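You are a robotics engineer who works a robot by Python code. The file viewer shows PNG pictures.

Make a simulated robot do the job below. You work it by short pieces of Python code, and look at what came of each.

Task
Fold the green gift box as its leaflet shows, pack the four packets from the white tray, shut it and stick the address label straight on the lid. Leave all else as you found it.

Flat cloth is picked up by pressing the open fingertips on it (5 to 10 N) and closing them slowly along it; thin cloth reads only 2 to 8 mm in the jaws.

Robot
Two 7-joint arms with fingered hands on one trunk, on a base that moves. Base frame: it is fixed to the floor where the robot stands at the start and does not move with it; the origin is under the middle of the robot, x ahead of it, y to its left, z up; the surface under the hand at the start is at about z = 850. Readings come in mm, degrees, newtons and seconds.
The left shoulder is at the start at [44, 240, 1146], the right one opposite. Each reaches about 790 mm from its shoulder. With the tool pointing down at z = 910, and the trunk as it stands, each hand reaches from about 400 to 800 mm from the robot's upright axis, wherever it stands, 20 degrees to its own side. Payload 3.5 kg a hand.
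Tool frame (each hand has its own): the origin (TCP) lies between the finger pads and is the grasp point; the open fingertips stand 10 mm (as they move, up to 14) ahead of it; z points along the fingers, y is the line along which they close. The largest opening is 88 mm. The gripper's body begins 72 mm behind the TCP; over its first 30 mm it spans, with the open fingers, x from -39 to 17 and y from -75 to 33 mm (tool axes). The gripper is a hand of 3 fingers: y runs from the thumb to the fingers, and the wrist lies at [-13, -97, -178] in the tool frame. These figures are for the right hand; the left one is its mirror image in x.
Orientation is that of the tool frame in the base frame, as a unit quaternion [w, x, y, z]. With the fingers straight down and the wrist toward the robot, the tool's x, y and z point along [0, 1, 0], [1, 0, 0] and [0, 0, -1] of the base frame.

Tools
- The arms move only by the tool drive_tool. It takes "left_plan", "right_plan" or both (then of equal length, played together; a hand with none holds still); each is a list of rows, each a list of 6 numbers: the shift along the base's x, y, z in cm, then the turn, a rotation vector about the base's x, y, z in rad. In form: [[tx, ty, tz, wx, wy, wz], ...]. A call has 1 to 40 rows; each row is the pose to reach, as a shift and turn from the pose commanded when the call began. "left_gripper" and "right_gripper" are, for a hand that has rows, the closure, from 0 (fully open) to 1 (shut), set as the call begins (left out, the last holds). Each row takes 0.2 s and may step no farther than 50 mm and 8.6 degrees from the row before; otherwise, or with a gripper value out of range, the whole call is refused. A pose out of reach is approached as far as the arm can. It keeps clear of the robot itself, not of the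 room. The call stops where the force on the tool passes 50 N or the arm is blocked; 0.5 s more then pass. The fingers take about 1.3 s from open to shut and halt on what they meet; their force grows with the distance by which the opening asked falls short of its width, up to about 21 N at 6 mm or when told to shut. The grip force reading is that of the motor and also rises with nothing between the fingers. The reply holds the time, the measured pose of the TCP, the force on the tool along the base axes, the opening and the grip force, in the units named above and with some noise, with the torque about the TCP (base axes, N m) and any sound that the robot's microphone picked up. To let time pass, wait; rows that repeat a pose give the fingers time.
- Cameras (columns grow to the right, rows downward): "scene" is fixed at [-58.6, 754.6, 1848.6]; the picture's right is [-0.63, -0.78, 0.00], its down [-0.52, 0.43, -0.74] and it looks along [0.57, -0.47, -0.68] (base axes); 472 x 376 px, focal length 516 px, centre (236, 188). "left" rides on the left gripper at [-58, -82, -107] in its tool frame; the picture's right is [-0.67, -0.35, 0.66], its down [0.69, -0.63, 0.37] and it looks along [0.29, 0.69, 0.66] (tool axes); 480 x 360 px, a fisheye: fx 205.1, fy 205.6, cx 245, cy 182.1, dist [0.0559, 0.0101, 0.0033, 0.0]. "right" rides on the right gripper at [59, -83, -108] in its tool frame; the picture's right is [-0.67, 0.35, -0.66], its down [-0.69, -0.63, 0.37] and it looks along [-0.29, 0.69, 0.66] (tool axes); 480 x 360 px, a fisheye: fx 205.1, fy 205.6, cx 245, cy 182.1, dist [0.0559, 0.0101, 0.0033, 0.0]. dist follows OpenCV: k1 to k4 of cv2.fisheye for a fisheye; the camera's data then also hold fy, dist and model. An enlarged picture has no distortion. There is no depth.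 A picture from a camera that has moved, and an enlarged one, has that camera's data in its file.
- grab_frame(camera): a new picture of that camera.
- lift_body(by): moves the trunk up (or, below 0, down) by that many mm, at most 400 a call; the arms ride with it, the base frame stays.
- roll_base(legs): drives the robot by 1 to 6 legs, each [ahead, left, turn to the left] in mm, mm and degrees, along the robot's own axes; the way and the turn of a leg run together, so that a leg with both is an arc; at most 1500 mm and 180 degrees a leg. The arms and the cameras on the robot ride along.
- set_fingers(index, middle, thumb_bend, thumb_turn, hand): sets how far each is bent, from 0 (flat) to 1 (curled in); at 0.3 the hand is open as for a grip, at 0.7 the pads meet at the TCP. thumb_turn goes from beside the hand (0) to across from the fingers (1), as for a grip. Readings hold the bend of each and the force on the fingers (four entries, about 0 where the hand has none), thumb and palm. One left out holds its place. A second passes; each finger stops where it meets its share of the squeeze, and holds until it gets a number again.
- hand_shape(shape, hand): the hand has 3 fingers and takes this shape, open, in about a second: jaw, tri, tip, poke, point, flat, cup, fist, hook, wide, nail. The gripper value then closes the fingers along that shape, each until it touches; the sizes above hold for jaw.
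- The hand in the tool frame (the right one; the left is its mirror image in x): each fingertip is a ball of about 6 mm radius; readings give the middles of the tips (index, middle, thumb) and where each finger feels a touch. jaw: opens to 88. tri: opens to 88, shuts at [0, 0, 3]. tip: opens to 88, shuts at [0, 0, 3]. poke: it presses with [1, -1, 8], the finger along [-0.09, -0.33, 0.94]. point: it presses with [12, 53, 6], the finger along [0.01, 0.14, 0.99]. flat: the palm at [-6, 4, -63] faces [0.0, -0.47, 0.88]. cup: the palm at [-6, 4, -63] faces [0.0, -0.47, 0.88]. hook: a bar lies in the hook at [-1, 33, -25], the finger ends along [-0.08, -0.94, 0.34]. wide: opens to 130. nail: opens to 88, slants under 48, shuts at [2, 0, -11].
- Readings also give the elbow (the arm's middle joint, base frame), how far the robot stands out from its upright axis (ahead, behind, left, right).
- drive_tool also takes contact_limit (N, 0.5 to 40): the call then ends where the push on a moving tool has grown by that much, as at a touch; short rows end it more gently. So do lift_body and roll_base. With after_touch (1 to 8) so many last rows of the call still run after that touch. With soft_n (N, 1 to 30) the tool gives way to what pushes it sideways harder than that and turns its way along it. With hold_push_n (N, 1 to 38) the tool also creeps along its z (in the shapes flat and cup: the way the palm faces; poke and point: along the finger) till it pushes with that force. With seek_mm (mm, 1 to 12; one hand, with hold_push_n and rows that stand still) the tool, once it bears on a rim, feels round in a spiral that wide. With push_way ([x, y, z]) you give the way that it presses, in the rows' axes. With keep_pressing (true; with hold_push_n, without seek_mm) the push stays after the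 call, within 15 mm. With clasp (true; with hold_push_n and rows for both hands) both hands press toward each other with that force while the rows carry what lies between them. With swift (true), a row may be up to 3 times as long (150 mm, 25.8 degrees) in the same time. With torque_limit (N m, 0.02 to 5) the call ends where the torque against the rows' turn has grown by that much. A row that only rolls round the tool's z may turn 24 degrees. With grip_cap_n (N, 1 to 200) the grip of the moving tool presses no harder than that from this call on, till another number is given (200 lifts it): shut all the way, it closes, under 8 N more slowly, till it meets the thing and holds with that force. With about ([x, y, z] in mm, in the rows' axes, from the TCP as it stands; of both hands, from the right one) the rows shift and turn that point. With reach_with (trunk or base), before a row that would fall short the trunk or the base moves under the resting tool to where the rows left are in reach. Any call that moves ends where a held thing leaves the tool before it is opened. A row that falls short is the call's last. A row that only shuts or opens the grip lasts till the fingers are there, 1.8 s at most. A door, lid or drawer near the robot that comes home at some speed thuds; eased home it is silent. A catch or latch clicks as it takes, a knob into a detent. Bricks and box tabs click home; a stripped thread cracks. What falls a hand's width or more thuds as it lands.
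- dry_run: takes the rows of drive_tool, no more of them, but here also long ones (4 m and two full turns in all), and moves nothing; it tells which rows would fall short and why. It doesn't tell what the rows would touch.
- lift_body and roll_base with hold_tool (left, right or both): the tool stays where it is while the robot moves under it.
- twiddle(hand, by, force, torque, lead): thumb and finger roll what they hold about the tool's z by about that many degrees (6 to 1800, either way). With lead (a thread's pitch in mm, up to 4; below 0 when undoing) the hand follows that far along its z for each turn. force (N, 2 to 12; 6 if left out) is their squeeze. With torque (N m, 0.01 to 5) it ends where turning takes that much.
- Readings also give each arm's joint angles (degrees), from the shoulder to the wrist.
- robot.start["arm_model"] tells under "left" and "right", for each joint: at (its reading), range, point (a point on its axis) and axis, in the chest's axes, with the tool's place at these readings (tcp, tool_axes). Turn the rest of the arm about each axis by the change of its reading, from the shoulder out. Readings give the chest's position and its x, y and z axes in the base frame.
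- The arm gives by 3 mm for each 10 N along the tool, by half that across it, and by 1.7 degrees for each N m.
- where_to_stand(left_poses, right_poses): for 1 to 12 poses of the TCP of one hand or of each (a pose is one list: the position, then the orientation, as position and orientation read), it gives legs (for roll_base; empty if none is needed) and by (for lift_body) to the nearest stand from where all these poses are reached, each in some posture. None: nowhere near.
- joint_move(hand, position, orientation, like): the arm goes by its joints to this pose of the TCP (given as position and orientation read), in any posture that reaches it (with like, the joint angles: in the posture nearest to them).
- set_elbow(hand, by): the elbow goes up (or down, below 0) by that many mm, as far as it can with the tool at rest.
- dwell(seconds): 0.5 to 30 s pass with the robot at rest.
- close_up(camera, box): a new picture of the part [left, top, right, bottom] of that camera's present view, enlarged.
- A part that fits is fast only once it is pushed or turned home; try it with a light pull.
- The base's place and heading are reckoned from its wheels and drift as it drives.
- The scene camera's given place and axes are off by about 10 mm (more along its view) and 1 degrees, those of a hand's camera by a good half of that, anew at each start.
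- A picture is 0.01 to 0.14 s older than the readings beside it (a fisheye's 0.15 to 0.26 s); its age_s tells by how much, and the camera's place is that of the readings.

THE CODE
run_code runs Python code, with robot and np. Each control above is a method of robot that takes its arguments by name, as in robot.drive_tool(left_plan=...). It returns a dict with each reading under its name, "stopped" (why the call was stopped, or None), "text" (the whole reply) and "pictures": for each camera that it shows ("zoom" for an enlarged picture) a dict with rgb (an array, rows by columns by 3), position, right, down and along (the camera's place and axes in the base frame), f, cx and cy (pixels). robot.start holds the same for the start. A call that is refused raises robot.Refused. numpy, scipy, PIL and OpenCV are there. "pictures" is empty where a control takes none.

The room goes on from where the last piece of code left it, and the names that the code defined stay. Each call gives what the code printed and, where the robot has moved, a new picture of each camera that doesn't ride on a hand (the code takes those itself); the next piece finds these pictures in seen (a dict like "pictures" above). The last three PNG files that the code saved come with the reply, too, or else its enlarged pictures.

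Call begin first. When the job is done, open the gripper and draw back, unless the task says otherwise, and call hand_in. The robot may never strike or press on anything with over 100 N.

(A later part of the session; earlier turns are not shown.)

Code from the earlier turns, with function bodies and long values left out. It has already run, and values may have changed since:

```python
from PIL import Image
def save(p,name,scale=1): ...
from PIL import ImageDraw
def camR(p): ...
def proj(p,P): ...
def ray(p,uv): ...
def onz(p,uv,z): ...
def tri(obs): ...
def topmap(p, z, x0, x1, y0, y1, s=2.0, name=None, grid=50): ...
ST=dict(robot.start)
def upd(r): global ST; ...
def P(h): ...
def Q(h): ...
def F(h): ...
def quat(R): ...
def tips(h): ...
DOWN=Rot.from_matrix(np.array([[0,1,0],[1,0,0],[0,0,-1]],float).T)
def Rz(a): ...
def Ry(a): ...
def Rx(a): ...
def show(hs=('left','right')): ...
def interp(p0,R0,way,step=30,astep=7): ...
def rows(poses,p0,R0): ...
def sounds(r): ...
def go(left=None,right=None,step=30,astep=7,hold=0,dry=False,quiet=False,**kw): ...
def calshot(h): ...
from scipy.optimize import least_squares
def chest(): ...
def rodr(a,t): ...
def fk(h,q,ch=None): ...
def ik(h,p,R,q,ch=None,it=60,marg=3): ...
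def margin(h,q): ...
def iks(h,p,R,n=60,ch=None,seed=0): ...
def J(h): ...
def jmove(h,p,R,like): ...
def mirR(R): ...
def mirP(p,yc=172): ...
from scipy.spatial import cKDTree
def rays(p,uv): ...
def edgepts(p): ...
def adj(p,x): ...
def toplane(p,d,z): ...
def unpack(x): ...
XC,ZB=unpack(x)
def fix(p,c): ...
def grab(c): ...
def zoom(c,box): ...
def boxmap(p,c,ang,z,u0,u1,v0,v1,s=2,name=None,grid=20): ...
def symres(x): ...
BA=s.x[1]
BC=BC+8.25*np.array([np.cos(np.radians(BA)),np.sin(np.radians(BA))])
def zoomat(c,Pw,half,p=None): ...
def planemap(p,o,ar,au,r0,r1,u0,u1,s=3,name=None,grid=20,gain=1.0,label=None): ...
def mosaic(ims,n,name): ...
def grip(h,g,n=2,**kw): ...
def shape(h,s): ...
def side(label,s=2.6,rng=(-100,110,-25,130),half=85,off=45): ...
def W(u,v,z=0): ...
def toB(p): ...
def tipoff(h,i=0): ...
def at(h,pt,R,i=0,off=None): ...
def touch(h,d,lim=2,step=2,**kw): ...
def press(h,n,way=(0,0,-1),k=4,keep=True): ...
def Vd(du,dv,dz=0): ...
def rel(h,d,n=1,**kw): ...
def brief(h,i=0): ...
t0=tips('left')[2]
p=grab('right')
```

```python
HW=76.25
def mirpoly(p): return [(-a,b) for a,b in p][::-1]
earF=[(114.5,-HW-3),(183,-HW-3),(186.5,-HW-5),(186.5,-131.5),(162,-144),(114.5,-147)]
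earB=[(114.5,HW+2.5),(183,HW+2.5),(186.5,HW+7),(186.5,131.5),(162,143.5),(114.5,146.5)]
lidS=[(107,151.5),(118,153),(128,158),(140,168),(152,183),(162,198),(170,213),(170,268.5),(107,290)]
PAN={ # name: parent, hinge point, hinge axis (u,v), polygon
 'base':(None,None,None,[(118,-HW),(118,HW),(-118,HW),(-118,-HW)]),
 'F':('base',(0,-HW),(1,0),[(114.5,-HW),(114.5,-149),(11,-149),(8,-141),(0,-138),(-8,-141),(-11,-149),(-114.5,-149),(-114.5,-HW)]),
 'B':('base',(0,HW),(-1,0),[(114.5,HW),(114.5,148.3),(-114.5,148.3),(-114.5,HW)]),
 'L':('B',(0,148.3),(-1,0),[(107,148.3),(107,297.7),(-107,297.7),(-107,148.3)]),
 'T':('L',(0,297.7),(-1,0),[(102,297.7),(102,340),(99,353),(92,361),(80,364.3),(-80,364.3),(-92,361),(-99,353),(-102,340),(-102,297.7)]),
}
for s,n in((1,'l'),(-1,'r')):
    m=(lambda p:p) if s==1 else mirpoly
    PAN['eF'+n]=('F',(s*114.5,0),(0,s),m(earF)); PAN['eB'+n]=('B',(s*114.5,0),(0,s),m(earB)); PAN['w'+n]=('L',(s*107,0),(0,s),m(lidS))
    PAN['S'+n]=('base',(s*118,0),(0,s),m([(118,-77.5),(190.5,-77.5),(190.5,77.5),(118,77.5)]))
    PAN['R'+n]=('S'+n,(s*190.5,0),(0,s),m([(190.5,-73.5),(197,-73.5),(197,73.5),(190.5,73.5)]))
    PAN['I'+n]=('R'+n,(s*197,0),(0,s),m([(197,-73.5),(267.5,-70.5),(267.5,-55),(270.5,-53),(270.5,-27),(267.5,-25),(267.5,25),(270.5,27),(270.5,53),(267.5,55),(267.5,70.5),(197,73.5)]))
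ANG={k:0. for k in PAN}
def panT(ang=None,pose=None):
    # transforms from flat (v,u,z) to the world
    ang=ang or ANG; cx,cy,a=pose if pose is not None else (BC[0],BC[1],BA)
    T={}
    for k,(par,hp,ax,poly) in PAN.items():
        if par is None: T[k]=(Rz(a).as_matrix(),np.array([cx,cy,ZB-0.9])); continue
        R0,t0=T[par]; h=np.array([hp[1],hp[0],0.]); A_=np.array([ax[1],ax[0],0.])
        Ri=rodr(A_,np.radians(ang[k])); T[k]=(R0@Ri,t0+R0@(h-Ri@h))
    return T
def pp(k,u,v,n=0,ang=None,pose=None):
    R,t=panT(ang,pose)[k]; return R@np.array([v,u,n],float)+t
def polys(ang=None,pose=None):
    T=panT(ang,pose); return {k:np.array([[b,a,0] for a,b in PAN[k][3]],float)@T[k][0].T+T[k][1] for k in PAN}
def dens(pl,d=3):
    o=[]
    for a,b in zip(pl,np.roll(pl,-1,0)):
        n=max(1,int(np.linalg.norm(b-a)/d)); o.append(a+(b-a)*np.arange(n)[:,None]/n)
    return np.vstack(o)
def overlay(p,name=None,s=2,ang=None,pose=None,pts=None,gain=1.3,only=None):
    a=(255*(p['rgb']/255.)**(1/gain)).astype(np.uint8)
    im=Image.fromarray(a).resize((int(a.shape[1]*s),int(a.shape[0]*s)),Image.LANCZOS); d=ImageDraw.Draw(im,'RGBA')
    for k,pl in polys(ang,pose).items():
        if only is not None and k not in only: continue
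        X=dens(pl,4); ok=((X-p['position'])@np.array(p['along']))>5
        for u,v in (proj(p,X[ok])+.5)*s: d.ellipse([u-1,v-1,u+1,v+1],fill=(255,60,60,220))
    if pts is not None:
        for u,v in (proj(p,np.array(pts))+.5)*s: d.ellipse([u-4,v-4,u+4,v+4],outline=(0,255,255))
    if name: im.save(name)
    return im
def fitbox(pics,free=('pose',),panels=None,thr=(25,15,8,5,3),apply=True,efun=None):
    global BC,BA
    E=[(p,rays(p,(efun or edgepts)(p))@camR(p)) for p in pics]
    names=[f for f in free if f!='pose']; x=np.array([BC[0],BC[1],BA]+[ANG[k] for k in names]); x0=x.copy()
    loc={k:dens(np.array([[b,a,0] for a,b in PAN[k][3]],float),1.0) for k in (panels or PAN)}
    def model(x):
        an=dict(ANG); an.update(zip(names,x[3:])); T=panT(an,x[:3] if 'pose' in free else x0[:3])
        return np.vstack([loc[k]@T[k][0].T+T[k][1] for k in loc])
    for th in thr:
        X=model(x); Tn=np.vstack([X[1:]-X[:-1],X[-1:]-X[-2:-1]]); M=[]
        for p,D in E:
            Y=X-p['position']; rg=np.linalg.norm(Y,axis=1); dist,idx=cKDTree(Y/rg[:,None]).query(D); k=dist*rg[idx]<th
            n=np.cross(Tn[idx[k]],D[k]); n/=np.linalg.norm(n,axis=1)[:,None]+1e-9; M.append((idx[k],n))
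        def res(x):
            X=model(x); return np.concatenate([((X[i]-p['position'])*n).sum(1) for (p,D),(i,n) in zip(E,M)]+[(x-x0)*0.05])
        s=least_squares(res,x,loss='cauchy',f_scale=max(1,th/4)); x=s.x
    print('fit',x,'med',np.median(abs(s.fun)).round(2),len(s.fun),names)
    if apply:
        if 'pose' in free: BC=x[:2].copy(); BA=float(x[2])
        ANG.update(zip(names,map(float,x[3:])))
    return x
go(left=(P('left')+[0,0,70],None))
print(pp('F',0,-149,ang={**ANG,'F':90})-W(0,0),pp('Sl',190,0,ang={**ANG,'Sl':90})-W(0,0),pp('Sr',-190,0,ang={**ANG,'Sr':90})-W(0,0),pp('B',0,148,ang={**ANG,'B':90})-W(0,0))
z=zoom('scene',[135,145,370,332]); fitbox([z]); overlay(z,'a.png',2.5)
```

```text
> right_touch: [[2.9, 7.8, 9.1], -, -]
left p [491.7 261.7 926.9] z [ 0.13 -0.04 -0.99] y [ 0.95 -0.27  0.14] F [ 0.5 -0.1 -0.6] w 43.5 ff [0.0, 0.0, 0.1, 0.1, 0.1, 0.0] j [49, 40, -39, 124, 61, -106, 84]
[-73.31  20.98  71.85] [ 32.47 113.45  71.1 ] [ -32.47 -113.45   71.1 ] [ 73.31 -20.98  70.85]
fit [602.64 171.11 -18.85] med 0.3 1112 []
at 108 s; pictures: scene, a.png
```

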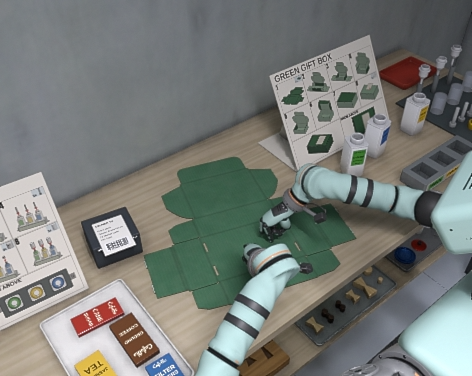

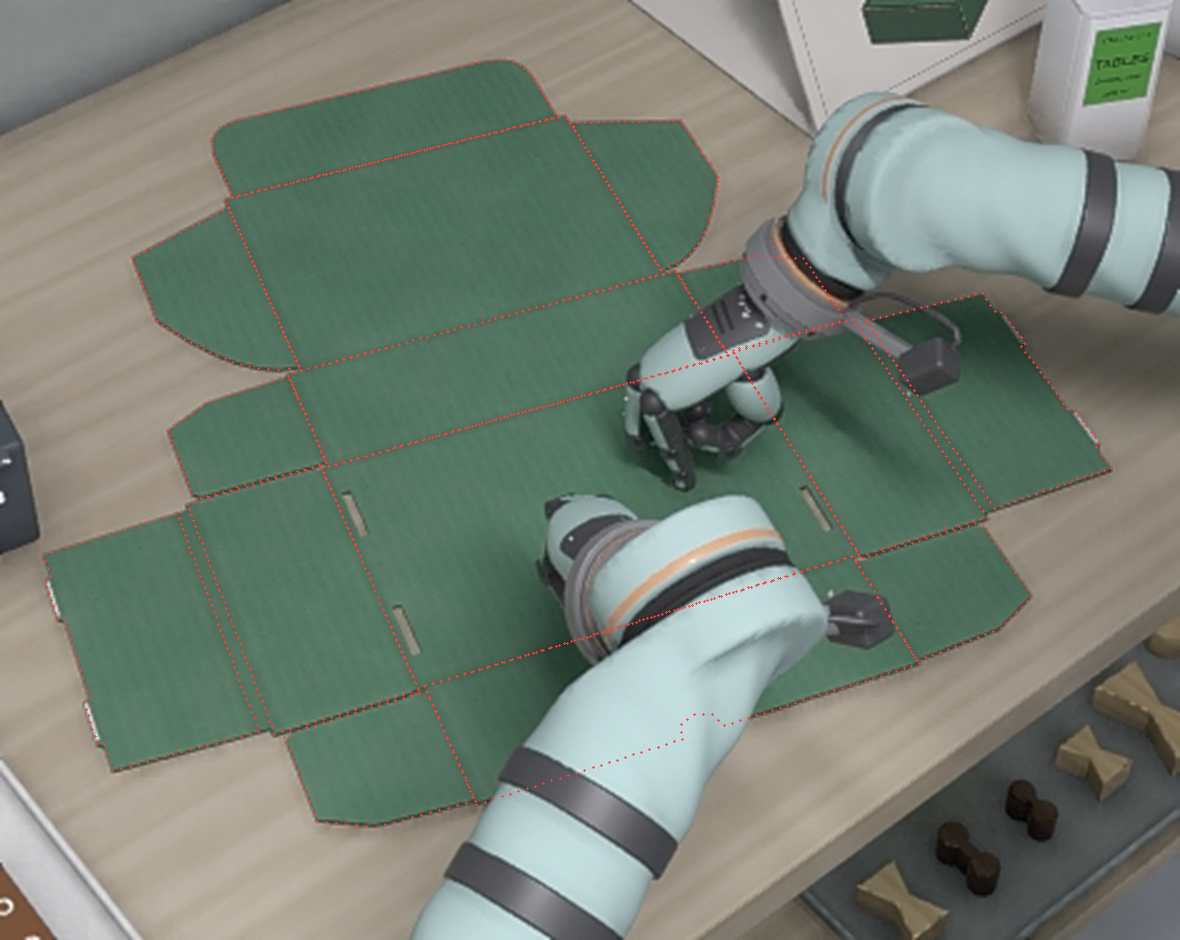

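```python
show('right'); print(tips('right')[0],ST['right_fingertips'])
go(right=(P('right')+[0,0,25],None))
shape('left','poke')
Rr=Rz(45)*DOWN; Rl=Rz(-70)*DOWN
go(left=[at('left',W(85,10,60),Rl),at('left',W(85,10,16),Rl)],right=[at('right',W(-85,10,30),Rr),at('right',W(-85,10,16),Rr)])
touch('left',(0,0,-15),2); touch('right',(0,0,-15),2)
print(tips('left')[0],tips('right')[0])
r=upd(robot.drive_tool(left_plan=[[0]*6]*4,right_plan=[[0]*6]*4,hold_push_n=4)); show()
```

```text
right p [580.  118.9 861.4] z [-0.    0.01 -1.  ] y [0.5  0.87 0.  ] F [ 1.1 -2.   9.7] w 0.0 ff [8.6, 0.1, 0.0, 0.0, 0.0, 0.0] j [59, 30, -39, 79, 86, -78, 5]
[581.9  121.63 857.71] [[-0.3, 3.3, 3.7], [-7.4, -2.6, -39.1], [5.1, -3.4, -34.4]]
right p [578.5 116.8 883.3] z [-0.  0. -1.] y [0.5  0.86 0.  ] F [-0.5 -0.6 -0.1] w 0.0 ff [0.0, 0.0, 0.0, 0.1, 0.0, 0.0] j [61, 31, -39, 81, 88, -80, 8]
left p [638.4 253.5 872.6] z [-0. -0. -1.] y [ 0.34 -0.94 -0.  ] F [0.3 0.7 0.5] w 0.1 ff [0.0, 0.0, 0.0, 0.0, 0.0, 0.0] j [69, 26, -36, 52, 101, -82, -23]
right p [586.9  87.4 872. ] z [-0. -0. -1.] y [ 0.7   0.71 -0.  ] F [ 0.5  0.2 -0.1] w 0.0 ff [0.0, 0.0, 0.0, 0.0, 0.0, 0.1] j [58, 35, -39, 86, 78, -78, 23]
   > stopped in row 8 (left hand): the force on the tool changed by as much as was asked; the commanded pose now lies on the row's line, as far along as the tool got
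left p [637.9 253.1 862.7] z [-0. -0. -1.] y [ 0.34 -0.94 -0.  ] F [-0.4 -0.9 -0.2] w 0.1 ff [0.0, 0.1, 0.1, 0.1, 0.0, 0.1] j [68, 25, -36, 51, 101, -82, -24]
STOPPED: stopped in row 8 (left hand): the force on the tool changed by as much as was asked; the commanded pose now lies on the row's line, as far along as the tool got
   > stopped in row 7 (right hand): the force on the tool changed by as much as was asked; the commanded pose now lies on the row's line, as far along as the tool got
right p [586.8  86.5 861.7] z [-0. -0. -1.] y [ 0.7   0.71 -0.  ] F [ 0.3  0.3 -0.6] w 0.0 ff [0.1, 0.0, 0.0, 0.0, 0.1, 0.0] j [57, 34, -40, 85, 77, -77, 22]
STOPPED: stopped in row 7 (right hand): the force on the tool changed by as much as was asked; the commanded pose now lies on the row's line, as far along as the tool got
[635.93 253.11 860.01] [584.32  87.27 860.21]
left p [637.3 254.7 862. ] z [-0. -0. -1.] y [ 0.34 -0.94  0.  ] F [0.7 0.9 5.9] w 0.1 ff [5.0, 0.0, 0.0, 0.0, 0.0, 0.0] j [68, 25, -36, 51, 101, -81, -25]
right p [586.9  86.5 861.8] z [-0.  0. -1.] y [ 0.7   0.71 -0.  ] F [ 0.3 -0.6  3.6] w 0.0 ff [3.7, 0.0, 0.1, 0.0, 0.0, 0.0] j [57, 34, -40, 85, 77, -77, 22]
at 119 s; pictures: scene
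```

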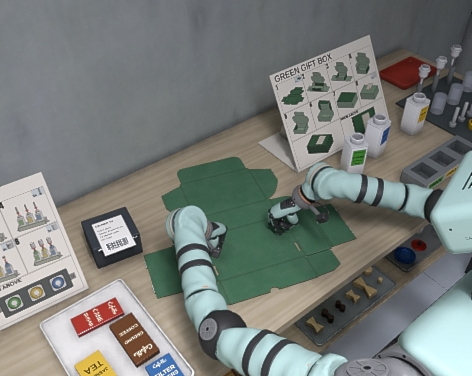

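```python
def slide(tc,ta,n=16,push=4,hs=('left','right')):
    pl={h:[] for h in hs}
    for i in range(1,n+1):
        f=i/n; c=BC+(np.array(tc)-BC)*f; a=(ta-BA)*f
        for h in hs:
            t=tips(h)[0]; d=np.r_[c,t[2]]+Rz(a).apply(t-np.r_[BC,t[2]])-t
            pl[h].append([d[0]/10,d[1]/10,0,0,0,0])
    kw={'hold_push_n':push} if push else {}
    r=upd(robot.drive_tool(**{h+'_plan':pl[h] for h in hs},**kw)); sounds(r); show(hs)
slide((545,172),0)
BC=np.array([545.,172]); BA=0
z=zoom('scene',[135,145,370,332]); fitbox([z]); overlay(z,'a.png',2)
```

```text
> left_touch: [[-4.4, 7.4, 8.9], -, -]
   > right_touch: [[3.7, 1.9, 7.9], -, -]
left p [552.8 261.4 862.4] z [ 0.  0. -1.] y [ 0.34 -0.94  0.  ] F [2.5 1.  6.3] w 0.1 ff [6.0, 0.0, 0.1, 0.0, 0.0, 0.1] j [55, 37, -38, 85, 97, -81, -6]
right p [556.1  85.4 861.7] z [ 0. -0. -1.] y [0.71 0.71 0.  ] F [ 1.9 -1.6  6.3] w 0.0 ff [6.4, 0.1, 0.0, 0.0, 0.1, 0.0] j [53, 37, -40, 94, 76, -78, 28]
fit [548.4  149.1    0.33] med 0.63 235 []
at 122 s; pictures: scene, a.png
```

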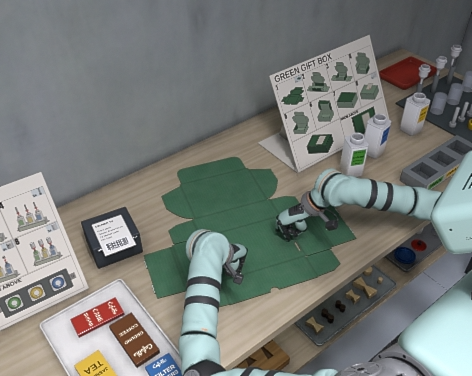

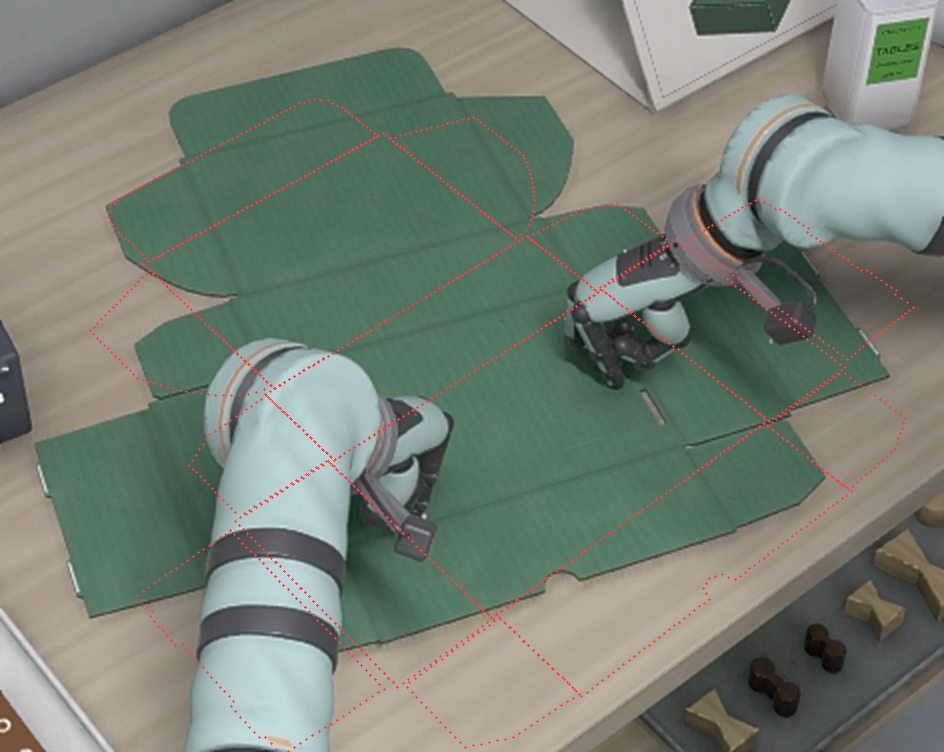

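```python
BC=np.array([602.6,171.1]); BA=-18.85
go(left=(P('left')+[0,0,30],None),right=(P('right')+[0,0,30],None))
shape('left','jaw'); shape('right','jaw')
z=zoom('scene',[135,145,370,332]); fitbox([z])
Rr=Rz(25)*DOWN; Rl=Rz(-55)*DOWN
go(left=[(W(75,0,40),Rl),(W(75,0,18),Rl)],right=[(W(-75,0,40),Rr),(W(-75,0,18),Rr)])
touch('left',(0,0,-15),2); touch('right',(0,0,-15),2)
r=upd(robot.drive_tool(left_plan=[[0]*6]*4,right_plan=[[0]*6]*4,hold_push_n=5)); sounds(r); show(); print(tips('left'),tips('right'))
```

```text
left p [552.4 260.7 891.1] z [-0. -0. -1.] y [ 0.34 -0.94 -0.  ] F [-0.4  1.   0.3] w 0.1 ff [0.0, 0.0, 0.0, 0.0, 0.0, 0.0] j [58, 39, -38, 87, 100, -84, -2]
right p [555.5  84.5 889.7] z [-0. -0. -1.] y [ 0.7   0.71 -0.  ] F [-0.3 -0.2  0.1] w 0.0 ff [0.0, 0.0, 0.1, 0.0, 0.0, 0.0] j [56, 38, -40, 96, 79, -82, 31]
fit [602.73 171.12 -18.85] med 0.36 1197 []
left p [626.3 241.3 870.6] z [-0.01 -0.   -1.  ] y [ 0.57 -0.82 -0.  ] F [-0.3 -0.4  0.5] w 86.9 ff [0.1, 0.1, 0.0, 0.1, 0.0, 0.0] j [64, 29, -39, 67, 88, -75, 1]
right p [579.9 102.3 869.8] z [-0.  0. -1.] y [ 0.91  0.42 -0.  ] F [-0.4  0.3 -0.3] w 82.6 ff [0.0, 0.0, 0.1, 0.0, 0.0, 0.0] j [58, 32, -43, 92, 64, -85, 55]
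   > stopped in row 6 (left hand): the force on the tool changed by as much as was asked; the commanded pose now lies on the row's line, as far along as the tool got
left p [625.7 241.8 863.1] z [-0. -0. -1.] y [ 0.57 -0.82 -0.  ] F [ 0.3 -0.6 -0.5] w 86.9 ff [0.0, 0.0, 0.0, 0.0, 0.1, 0.0] j [64, 29, -39, 67, 88, -74, 0]
STOPPED: stopped in row 6 (left hand): the force on the tool changed by as much as was asked; the commanded pose now lies on the row's line, as far along as the tool got
   > stopped in row 7 (right hand): the force on the tool changed by as much as was asked; the commanded pose now lies on the row's line, as far along as the tool got
right p [578.2 101.5 863.4] z [-0.  0. -1.] y [ 0.91  0.42 -0.  ] F [-0.4 -0.6  0.3] w 82.1 ff [0.0, 0.1, 0.0, 0.0, 0.0, 0.0] j [57, 32, -43, 92, 63, -84, 55]
STOPPED: stopped in row 7 (right hand): the force on the tool changed by as much as was asked; the commanded pose now lies on the row's line, as far along as the tool got
   > left_touch: [-, [8.0, 52.7, 8.9], -]
   > right_touch: [-, [-8.6, 52.3, 8.9], -]
left p [625.7 242.9 862.8] z [ 0.   -0.01 -1.  ] y [ 0.57 -0.82  0.01] F [ 0.9 -0.2  3.6] w 86.8 ff [0.0, 3.8, 0.1, 0.0, 0.0, 0.0] j [64, 29, -39, 66, 87, -74, 0]
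right p [578.  100.6 862.5] z [ 0.01  0.   -1.  ] y [0.91 0.42 0.01] F [-0.9 -0.9  5.4] w 82.7 ff [0.0, 5.7, 0.1, 0.0, 0.1, 0.0] j [56, 32, -43, 92, 62, -83, 54]
[[649.45 201.16 860.08]
 [662.71 206.29 859.68]
 [596.67 285.19 861.51]] [[620.41 125.63 859.85]
 [626.98 113.46 859.76]
 [532.53  79.33 861.94]]
at 131 s; pictures: scene, 184_zoom.png
```

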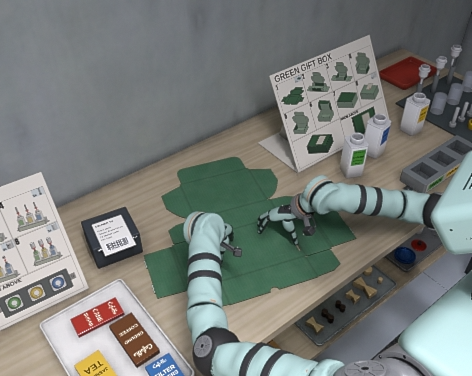

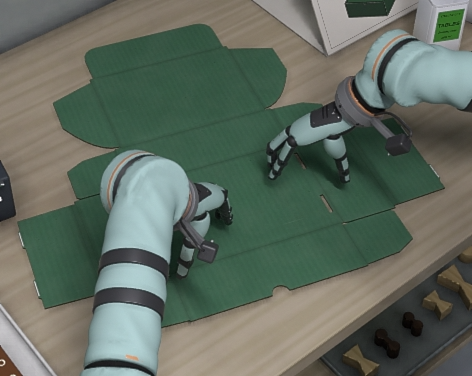

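```python
def slide(tc,ta,n=16,push=4,hs=('left','right')):
    global BC,BA
    pl={h:[] for h in hs}
    for i in range(1,n+1):
        f=i/n; c=BC+(np.array(tc)-BC)*f; a=(ta-BA)*f
        for h in hs:
            t=P(h); d=np.r_[c,t[2]]+Rz(a).apply(t-np.r_[BC,t[2]])-t
            pl[h].append([d[0]/10,d[1]/10,0,0,0,float(np.radians(a))])
    kw={'hold_push_n':push} if push else {}
    r=upd(robot.drive_tool(**{h+'_plan':pl[h] for h in hs},**kw)); sounds(r); show(hs)
    BC=np.array(tc,float); BA=ta
slide((588,171),-14,8,5)
z=zoom('scene',[135,145,370,332]); fitbox([z],thr=(40,30,25,15,8,5,3)); overlay(z,'a.png',2)
```

```text
> left_touch: [-, [7.5, 53.9, 10.2], -]
   > right_touch: [-, [-9.2, 53.2, 9.1], -]
left p [607.2 242.9 861.9] z [ 0.01 -0.01 -1.  ] y [ 0.64 -0.77  0.01] F [ 1.7 -0.4  4.8] w 86.9 ff [0.0, 5.7, 0.1, 0.0, 0.0, 0.0] j [60, 32, -40, 77, 82, -74, 12]
right p [570.6  98.1 862.5] z [ 0.  0. -1.] y [0.87 0.5  0.01] F [2.4 0.1 5.7] w 82.5 ff [0.0, 4.9, 0.0, 0.1, 0.0, 0.0] j [56, 34, -43, 93, 65, -81, 49]
fit [602.67 171.13 -18.85] med 0.34 1170 []
at 133 s; pictures: scene, a.png
```

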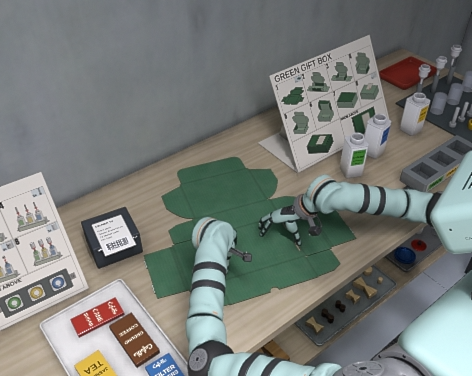

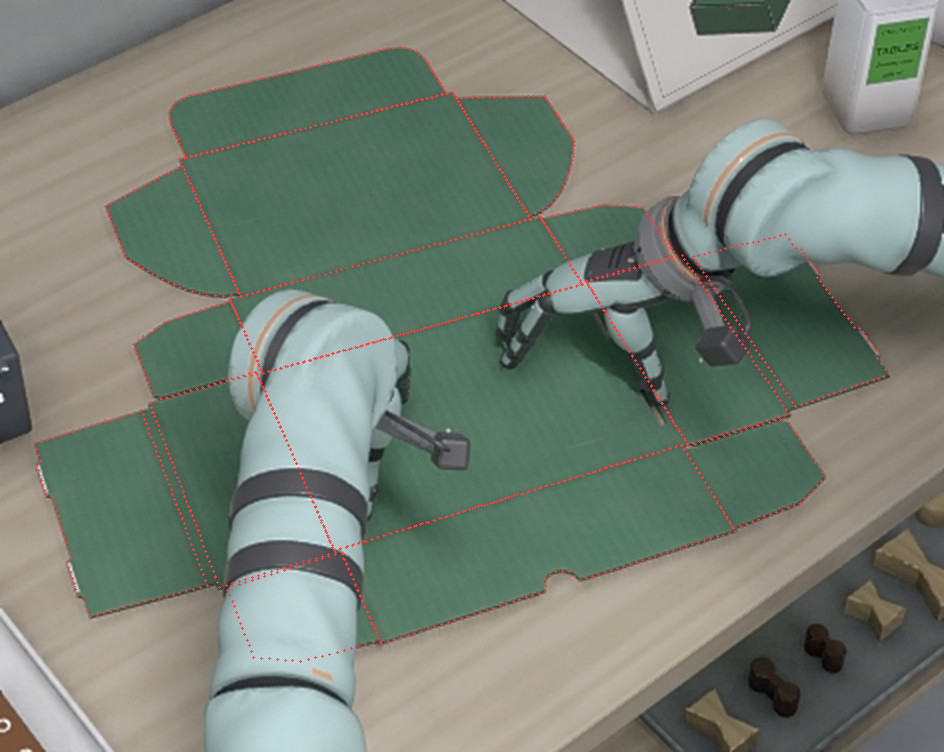

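```python
go(left=(P('left')+[0,0,30],None),right=(P('right')+[0,0,30],None))
shape('left','flat'); shape('right','flat')
print(ST['left_fingertips'],ST['right_fingertips'])
Rr=Rz(15)*DOWN; Rl=Rz(-50)*DOWN
go(left=[at('left',W(75,10,50),Rl,1),at('left',W(75,10,16),Rl,1)],right=[at('right',W(-75,10,50),Rr,1),at('right',W(-75,10,16),Rr,1)])
touch('left',(0,0,-15),2); touch('right',(0,0,-15),2)
r=upd(robot.drive_tool(left_plan=[[0]*6]*4,right_plan=[[0]*6]*4,hold_push_n=4,push_way=[0,0,-1])); sounds(r); show(); print(tips('left'),tips('right'))
```

```text
left p [604.8 242.3 889.4] z [-0. -0. -1.] y [ 0.64 -0.77 -0.  ] F [-0.7  0.6  0.9] w 86.8 ff [0.1, 0.1, 0.0, 0.0, 0.0, 0.0] j [63, 33, -40, 79, 85, -78, 15]
right p [570.9  98.7 888.3] z [-0.01  0.   -1.  ] y [ 0.87  0.5  -0.  ] F [-0.2 -0.3 -0.3] w 82.9 ff [0.0, 0.1, 0.0, 0.1, 0.1, 0.0] j [58, 35, -42, 95, 69, -86, 52]
[[-8.6, 79.1, -18.3], [9.4, 88.7, -15.8], [-36.1, 47.0, -39.4]] [[9.0, 79.2, -18.1], [-9.9, 86.9, -14.2], [41.5, 43.0, -37.6]]
left p [573.2 302.1 853. ] z [-0.  0. -1.] y [ 0.65 -0.76 -0.  ] F [ 0.5  0.7 -0.6] w 0.0 ff [0.0, 0.0, 0.0, 0.0, 0.0, 0.1] j [52, 41, -38, 88, 84, -74, 12]
right p [500.6  84.4 856.1] z [ 0.   -0.01 -1.  ] y [ 0.96  0.26 -0.  ] F [ 0.1 -0.2  0.6] w 0.1 ff [0.1, 0.1, 0.0, 0.1, 0.0, 0.0] j [49, 37, -46, 112, 58, -99, 80]
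   > left_touch: [-, [9.6, 88.7, -11.2], -]
   > stopped in row 8 (left hand): the force on the tool changed by as much as was asked; the commanded pose now lies on the row's line, as far along as the tool got
left p [574.4 300.1 841.1] z [ 0.01 -0.   -1.  ] y [ 0.64 -0.76  0.01] F [0.  0.2 1.9] w 0.0 ff [0.0, 2.1, 0.1, 0.0, 0.1, 0.1] j [51, 40, -38, 87, 83, -72, 10]
STOPPED: stopped in row 8 (left hand): the force on the tool changed by as much as was asked; the commanded pose now lies on the row's line, as far along as the tool got
   > left_touch: [-, [8.3, 90.1, -11.2], -]
   > right_touch: [-, [-8.1, 88.8, -11.5], -]
right p [501.9  85.1 841.3] z [ 0.01 -0.   -1.  ] y [0.96 0.26 0.  ] F [ 0.6 -0.3  1.3] w 0.1 ff [0.1, 0.7, 0.0, 0.0, 0.0, 0.0] j [48, 37, -47, 111, 56, -96, 79]
   > left_touch: [-, [9.2, 89.7, -13.4], -]
   > right_touch: [-, [-8.9, 90.1, -13.0], -]
left p [571.5 302.7 838.3] z [ 0.01 -0.   -1.  ] y [ 0.65 -0.76  0.01] F [0.  0.8 2.5] w 0.0 ff [0.0, 2.6, 0.0, 0.0, 0.0, 0.0] j [51, 40, -38, 87, 83, -72, 10]
right p [501.4  84.6 838.9] z [ 0.01 -0.   -1.  ] y [0.97 0.26 0.01] F [-0.6  0.1  2.6] w 0.1 ff [0.2, 2.3, 0.0, 0.0, 0.0, 0.0] j [47, 37, -47, 111, 55, -95, 79]
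[[616.62 234.37 860.39]
 [636.25 240.   856.48]
 [576.75 244.32 878.27]] [[575.23 113.56 858.38]
 [589.72  99.85 856.87]
 [537.87 129.17 878.95]]
at 144 s; pictures: scene
```

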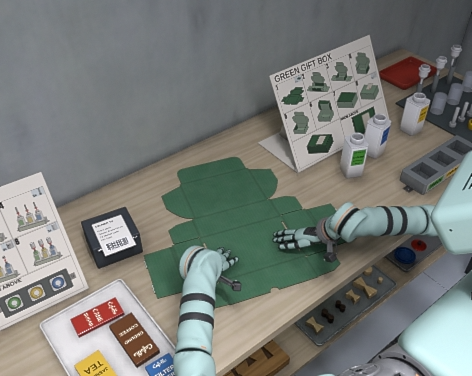

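```python
def slide(tc,ta,n=16,push=4,hs=('left','right')):
    global BC,BA
    pl={h:[] for h in hs}
    for i in range(1,n+1):
        f=i/n; c=BC+(np.array(tc)-BC)*f; a=(ta-BA)*f
        for h in hs:
            t=P(h); d=np.r_[c,t[2]]+Rz(a).apply(t-np.r_[BC,t[2]])-t
            pl[h].append([d[0]/10,d[1]/10,0,0,0,float(np.radians(a))])
    kw={'hold_push_n':push,'push_way':[0,0,-1]} if push else {}
    r=upd(robot.drive_tool(**{h+'_plan':pl[h] for h in hs},**kw)); sounds(r); show(hs)
    BC=np.array(tc,float); BA=ta
slide((585,171),-13,8,4)
z=zoom('scene',[135,145,370,332]); fitbox([z],thr=(40,30,25,15,8,5,3)); overlay(z,'a.png',2)
```

```text
> left_touch: [-, [8.7, 89.5, -14.2], -]
   > right_touch: [[9.7, 78.5, -12.8], [-9.8, 88.8, -13.3], -]
left p [542.4 297.6 838.3] z [ 0.01 -0.01 -1.  ] y [ 0.72 -0.69  0.01] F [ 1.7 -1.1  5. ] w 0.0 ff [0.0, 5.0, 0.0, 0.0, 0.0, 0.0] j [47, 43, -39, 98, 75, -73, 24]
right p [492.6  73.6 839.4] z [ 0.01 -0.01 -1.  ] y [0.93 0.36 0.01] F [2.5 0.7 5.6] w 0.1 ff [0.6, 3.9, 0.0, 0.0, 0.0, 0.0] j [46, 40, -47, 113, 56, -90, 71]
fit [600.49 171.31 -18.7 ] med 0.27 1192 []
at 146 s; pictures: scene, a.png
```

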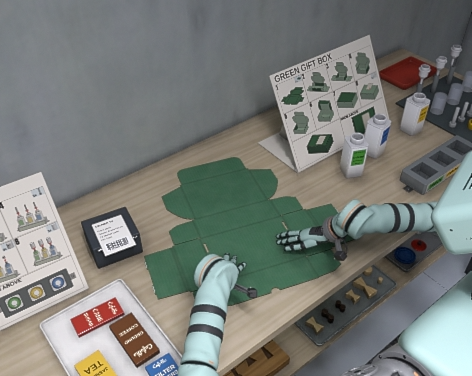

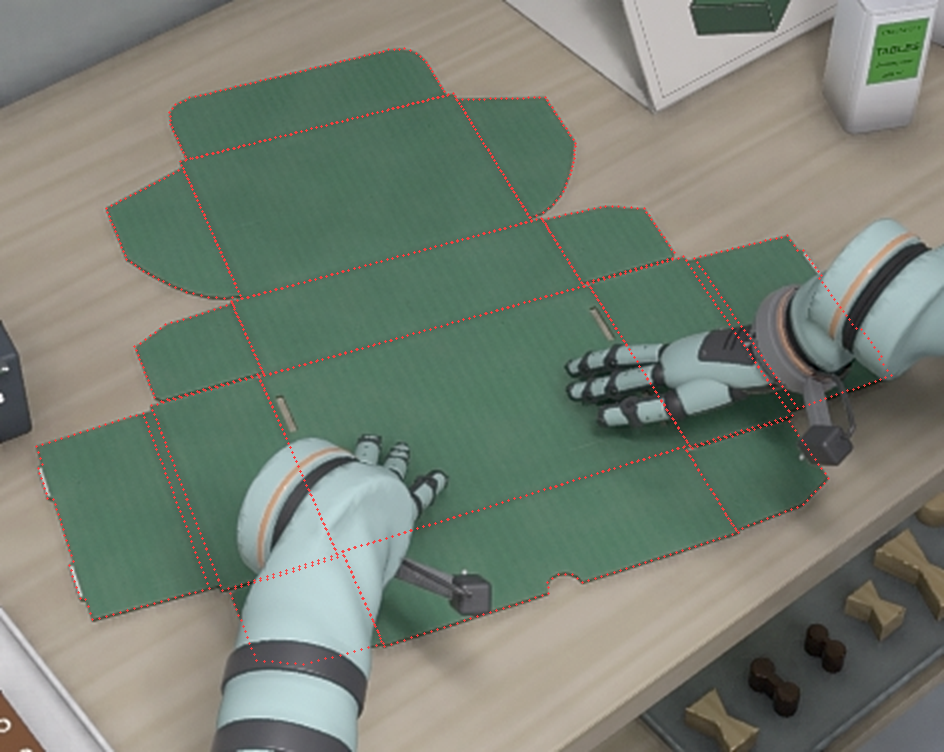

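```python
go(left=(P('left')+[0,0,45],None),right=(P('right')+[0,0,45],None))
go(left=((470,300,930),Rz(BA)*Ry(-8)*DOWN))
shape('right','poke'); shape('left','nail'); grip('left',0.5)
R=Rz(65)*DOWN
go(right=[at('right',W(25,20,50),R),at('right',W(25,20,15),R)])
touch('right',(0,0,-15),2); press('right',14)
R=Rz(BA)*Ry(-8)*DOWN
go(left=[at('left',W(30,-161,40),R,2),at('left',W(30,-161,12),R,2)])
r=touch('left',(0,0,-16),2); brief('left',2)
r=go(left=(P('left')+Vd(0,12,-0.5),None),step=2,contact_limit=4); brief('left',2)
p=grab('right'); save(zoomat('right',tips('left')[2],45,p),'b.png',1.5)
```

```text
left p [541.2 298.1 881.9] z [ 0.  0. -1.] y [ 0.72 -0.7   0.  ] F [0.  0.9 0.3] w 0.0 ff [0.1, 0.0, 0.1, 0.0, 0.0, 0.1] j [51, 46, -38, 101, 81, -79, 29]
right p [492.4  74.3 882. ] z [ 0.   -0.01 -1.  ] y [0.93 0.36 0.  ] F [-0.1 -0.6 -0.3] w 0.1 ff [0.0, 0.0, 0.0, 0.0, 0.0, 0.0] j [50, 42, -44, 116, 65, -98, 75]
left p [470.  300.9 929.1] z [ 0.13 -0.05 -0.99] y [ 0.94 -0.32  0.14] F [-0.1 -0.6 -0.3] w 0.0 ff [0.0, 0.0, 0.1, 0.0, 0.0, 0.0] j [45, 51, -37, 130, 64, -98, 80]
right p [630.1 187.7 869.4] z [-0.  0. -1.] y [0.42 0.91 0.  ] F [-0.3 -1.2  0.4] w 0.1 ff [0.0, 0.0, 0.1, 0.1, 0.1, 0.0] j [74, 16, -41, 49, 91, -73, -12]
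   > stopped in row 6 (right hand): the force on the tool changed by as much as was asked; the commanded pose now lies on the row's line, as far along as the tool got
right p [630.3 188.4 861.3] z [-0.  0. -1.] y [0.42 0.91 0.  ] F [-0.4 -1.  -0.6] w 0.1 ff [0.1, 0.0, 0.1, 0.0, 0.0, 0.0] j [73, 15, -41, 49, 91, -73, -12]
STOPPED: stopped in row 6 (right hand): the force on the tool changed by as much as was asked; the commanded pose now lies on the row's line, as far along as the tool got
   > right_touch: [[3.8, 1.5, 7.5], -, -]
right p [629.8 189.4 859.7] z [ 0.    0.01 -1.  ] y [0.42 0.91 0.01] F [ 2.   0.8 12.4] w 0.1 ff [13.2, 0.0, 0.0, 0.0, 0.0, 0.0] j [73, 15, -41, 47, 91, -72, -14]
   > right_touch: [[4.2, 2.7, 7.3], -, -]
left p [486.7 241.9 855.7] z [ 0.14 -0.05 -0.99] y [ 0.94 -0.32  0.14] F [0.7 0.1 0.1] w 42.7 ff [0.1, 0.0, 0.0, 0.0, 0.1, 0.0] j [44, 38, -47, 118, 46, -91, 78]
   > left_touch: [-, -, [1.5, -26.1, -3.6]]
   > right_touch: [[3.5, 1.8, 8.5], -, -]
   > stopped in row 6 (left hand): the force on the tool changed by as much as was asked; the commanded pose now lies on the row's line, as far along as the tool got
left p [487.7 242.  849.1] z [ 0.14 -0.05 -0.99] y [ 0.94 -0.32  0.14] F [0.6 0.2 0.1] w 42.7 ff [0.0, 0.0, 0.0, 0.0, 0.6, 0.0] j [44, 38, -48, 118, 45, -90, 78]
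STOPPED: stopped in row 6 (left hand): the force on the tool changed by as much as was asked; the commanded pose now lies on the row's line, as far along as the tool got
[  30.72 -159.85    3.06] F [0.6 0.2 0.1] [0.0, 0.0, 0.0, 0.0, 0.6, 0.0] [None, None, [1.5, -26.1, -3.6]] stopped in row 6 (left hand): the force on the tool changed by as much as was asked; the commanded pose now lies on the row's line, as far along as the tool got
   > left_touch: [-, -, [1.3, -24.7, -6.3]]
   > right_touch: [[4.0, 2.6, 9.5], -, -]
   > stopped in row 5 (left hand): the force on the tool changed by as much as was asked; the commanded pose now lies on the row's line, as far along as the tool got
left p [489.6 241.1 850.2] z [ 0.14 -0.05 -0.99] y [ 0.94 -0.32  0.14] F [-3.4  1.3 -0.6] w 43.4 ff [0.0, 0.0, 0.0, 0.0, 3.5, 0.0] j [44, 37, -48, 117, 45, -90, 77]
STOPPED: stopped in row 5 (left hand): the force on the tool changed by as much as was asked; the commanded pose now lies on the row's line, as far along as the tool got
[  30.39 -157.76    4.16] F [-3.4  1.3 -0.6] [0.0, 0.0, 0.0, 0.0, 3.5, 0.0] [None, None, [1.3, -24.7, -6.3]] stopped in row 5 (left hand): the force on the tool changed by as much as was asked; the commanded pose now lies on the row's line, as far along as the tool got
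at 162 s; pictures: scene, b.png
```

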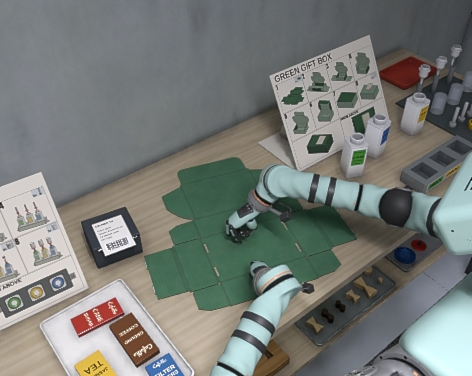

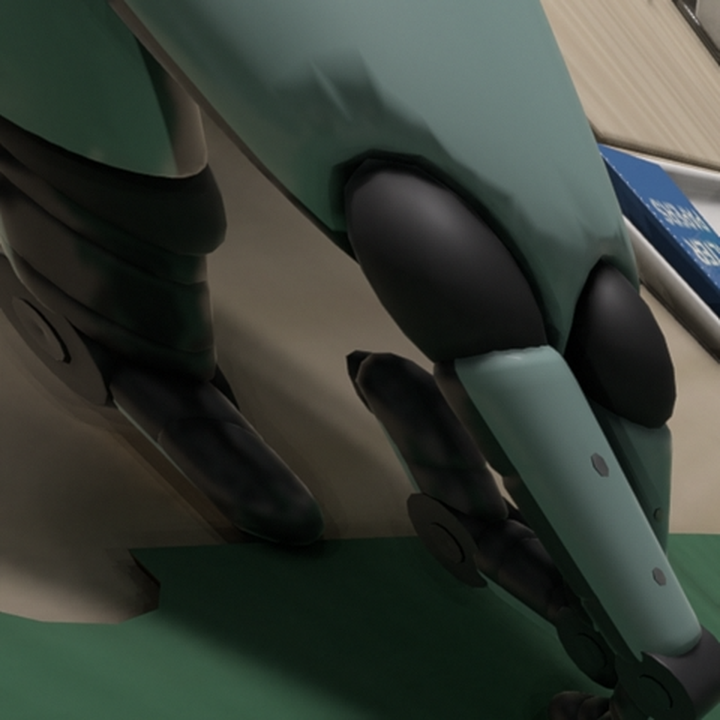

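```python
way=Vd(0,1); 
pl=[[0]*6]*2+[[*map(float,Vd(0,73*(1-np.cos(np.arcsin(z/73))),z)/10),0,0,0] for z in np.arange(1.5,13,1.5)]
r=upd(robot.drive_tool(left_plan=pl,hold_push_n=5,push_way=list(map(float,way)))); sounds(r); brief('left',2); brief('right')
p=grab('right'); save(zoomat('right',tips('left')[2],60,p),'b.png',1.5)
```

```text
> right_touch: [[4.6, 4.4, 9.0], -, -]
[  30.55 -154.77   15.42] F [-0.2  0.9 -0.2] [0.0, 0.1, 0.0, 0.0, 0.0, 0.0] [None, None, [1.3, -24.7, -6.3]] None
[27.33 21.16  5.23] F [ 1.3  1.4 13. ] [13.3, 0.0, 0.1, 0.0, 0.0, 0.0] [[4.6, 4.4, 9.0], None, None] None
at 165 s; pictures: scene, b.png
```

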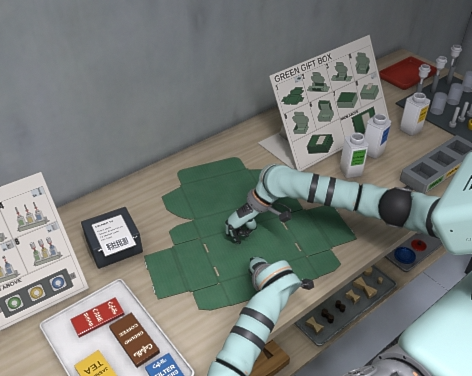

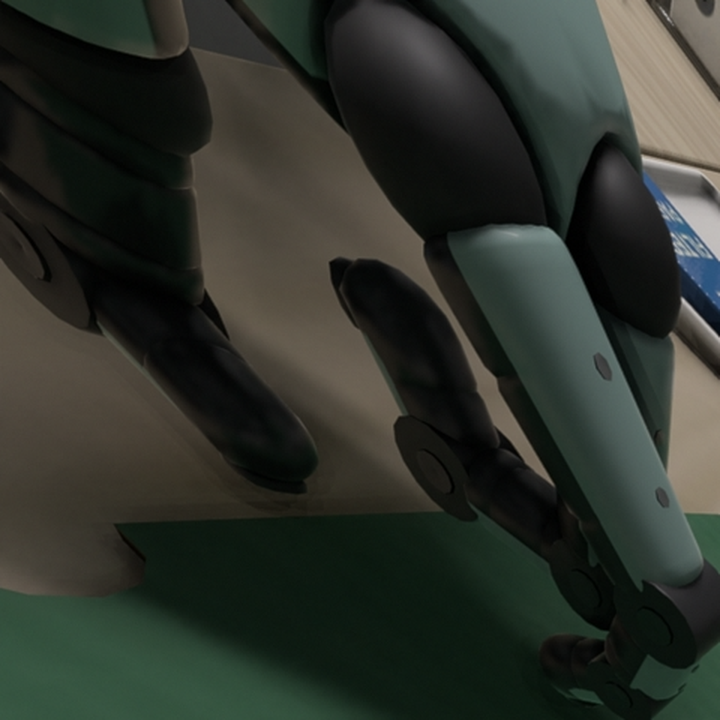

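```python
z=zoom('scene',[135,145,370,332]); p=grab('right'); pl=grab('left')
z2=zoomat('right',W(-20,-149),70,p); z3=zoomat('left',W(0,-149),70,pl)
fitbox([z],panels=['L','T','wl','wr','Sl','Sr','Il','Ir','eBl','eBr'],thr=(8,5,3))
fitbox([z,z2,z3,p,pl],free=('F',),panels=['F','eFl','eFr'],thr=(8,5,3))
mosaic([overlay(z2,s=1.5),overlay(z3,s=1.5)],2,'a.png')
```

```text
fit [600.22 171.37 -18.78] med 0.21 784 []
fit [600.22 171.37 -18.78   4.08] med 1.07 595 ['F']
at 165 s; pictures: a.png
```

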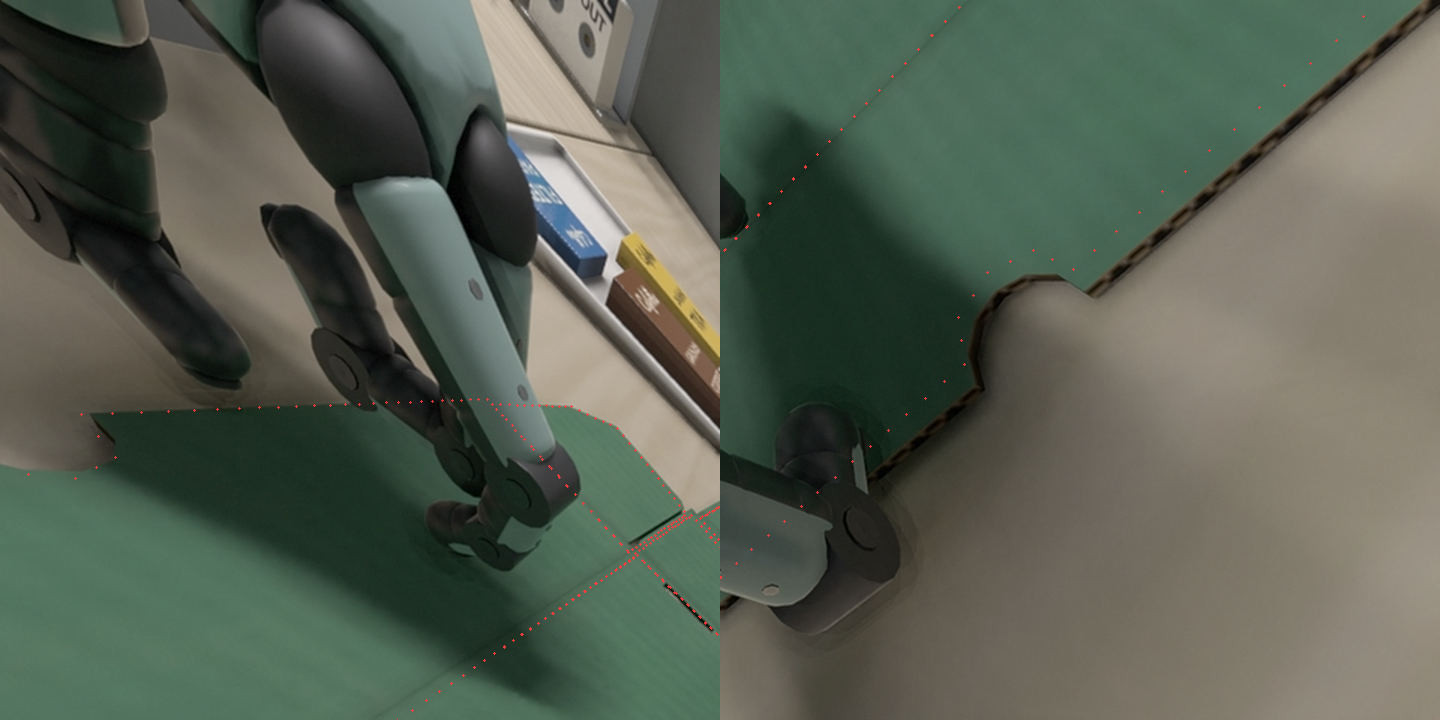

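```python
def fv(h): 
    f=F(h); return np.array([f@Vd(1,0),f@Vd(0,1),f[2]])
ANG['F']=1.0
go(left=[(P('left')+Vd(0,-7,0),None)],quiet=True)
go(left=[(P('left')+Vd(0,0,-7),None)],quiet=True)
r=touch('left',(0,0,-12),1.5,quiet=True); brief('left',2)
r=go(left=(P('left')+Vd(0,12,0),None),step=1.5,contact_limit=5,quiet=True); print(toB(P('left')),fv('left'))
ims=[]
for k in range(9):
    f=fv('left'); dv=np.clip((6+f[1])*0.35,-1,1.5)
    rel('left',Vd(0,dv,1.2 if k else 0),3); upd(robot.dwell(seconds=0.5))
    print(k,round(dv,1),toB(P('left')),toB(tips('left')[2]),fv('left'),ST['left_finger forces'][4],ST['left_touch'][2])
    if k in(0,2,4,6): ims.append(Image.fromarray(zoomat('left',tips('left')[2]+Vd(-8,3,-4),36)['rgb']))
    if k>1 and abs(fv('left')[1])<1: break
mosaic(ims,2,'a.png')
```

```text
> right_touch: [[4.0, 1.1, 8.4], -, -]
   > right_touch: [[5.9, -7.2, 5.5], -, -]
   > left_touch: [-, -, [2.0, -24.9, -4.3]]
   > right_touch: [[6.0, -9.1, 3.2], -, -]
   > stopped in row 4 (left hand): the force on the tool changed by as much as was asked; the commanded pose now lies on the row's line, as far along as the tool got
[  29.52 -160.48    3.22] F [-0.1  0.   1.4] [0.0, 0.1, 0.0, 0.1, 1.3, 0.0] [None, None, [2.0, -24.9, -4.3]] stopped in row 4 (left hand): the force on the tool changed by as much as was asked; the commanded pose now lies on the row's line, as far along as the tool got
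   > left_touch: [-, -, [0.5, -25.6, -4.8]]
   > right_touch: [[5.9, -8.0, 5.7], -, -]
   > stopped in row 8 (left hand): the force on the tool changed by as much as was asked; the commanded pose now lies on the row's line, as far along as the tool got
[  30.77 -125.82   -2.58] [-0.85 -4.36  1.8 ]
0 0.6 [  29.73 -125.78   -3.48] [  29.82 -156.5     3.5 ] [ 1.38 -7.44  0.2 ] 7.2 [2.0, -25.6, -5.3]
1 -0.5 [  30.9  -126.08   -3.08] [  30.39 -155.49    4.7 ] [ 0.66 -6.77  0.  ] 7.4 [1.4, -25.4, -5.5]
2 -0.3 [  31.15 -126.58   -1.28] [  30.26 -155.66    6.94] [-0.12 -4.71 -0.3 ] 5.7 [1.6, -25.7, -4.4]
3 0.5 [  30.33 -125.88    0.02] [  30.64 -156.01    7.07] [-1.86 -3.59 -1.5 ] 3.9 [2.3, -25.4, -5.5]
4 0.8 [  30.27 -125.76   -0.28] [  30.55 -155.88    6.77] [-0.09 -5.25 -0.6 ] 6.0 [2.5, -26.0, -5.2]
5 0.3 [  30.84 -125.32    2.42] [  31.2  -155.44    9.47] [ 0.46 -7.97 -1.1 ] 8.1 [2.3, -24.9, -4.3]
6 -0.7 [  29.96 -124.17    1.72] [  30.26 -154.28    8.82] [ 0.18 -7.56 -0.4 ] 7.7 [1.4, -24.3, -4.0]
7 -0.5 [  29.19 -125.5     3.02] [  29.1  -155.     11.52] [ 0.53 -5.89 -2.1 ] 6.2 [2.3, -25.2, -5.6]
8 0.0 [  30.02 -125.57    3.52] [  30.47 -156.34   11.03] [ 0.74 -2.79 -0.9 ] 2.7 [3.1, -25.3, -3.6]
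at 184 s; pictures: scene, a.png
```

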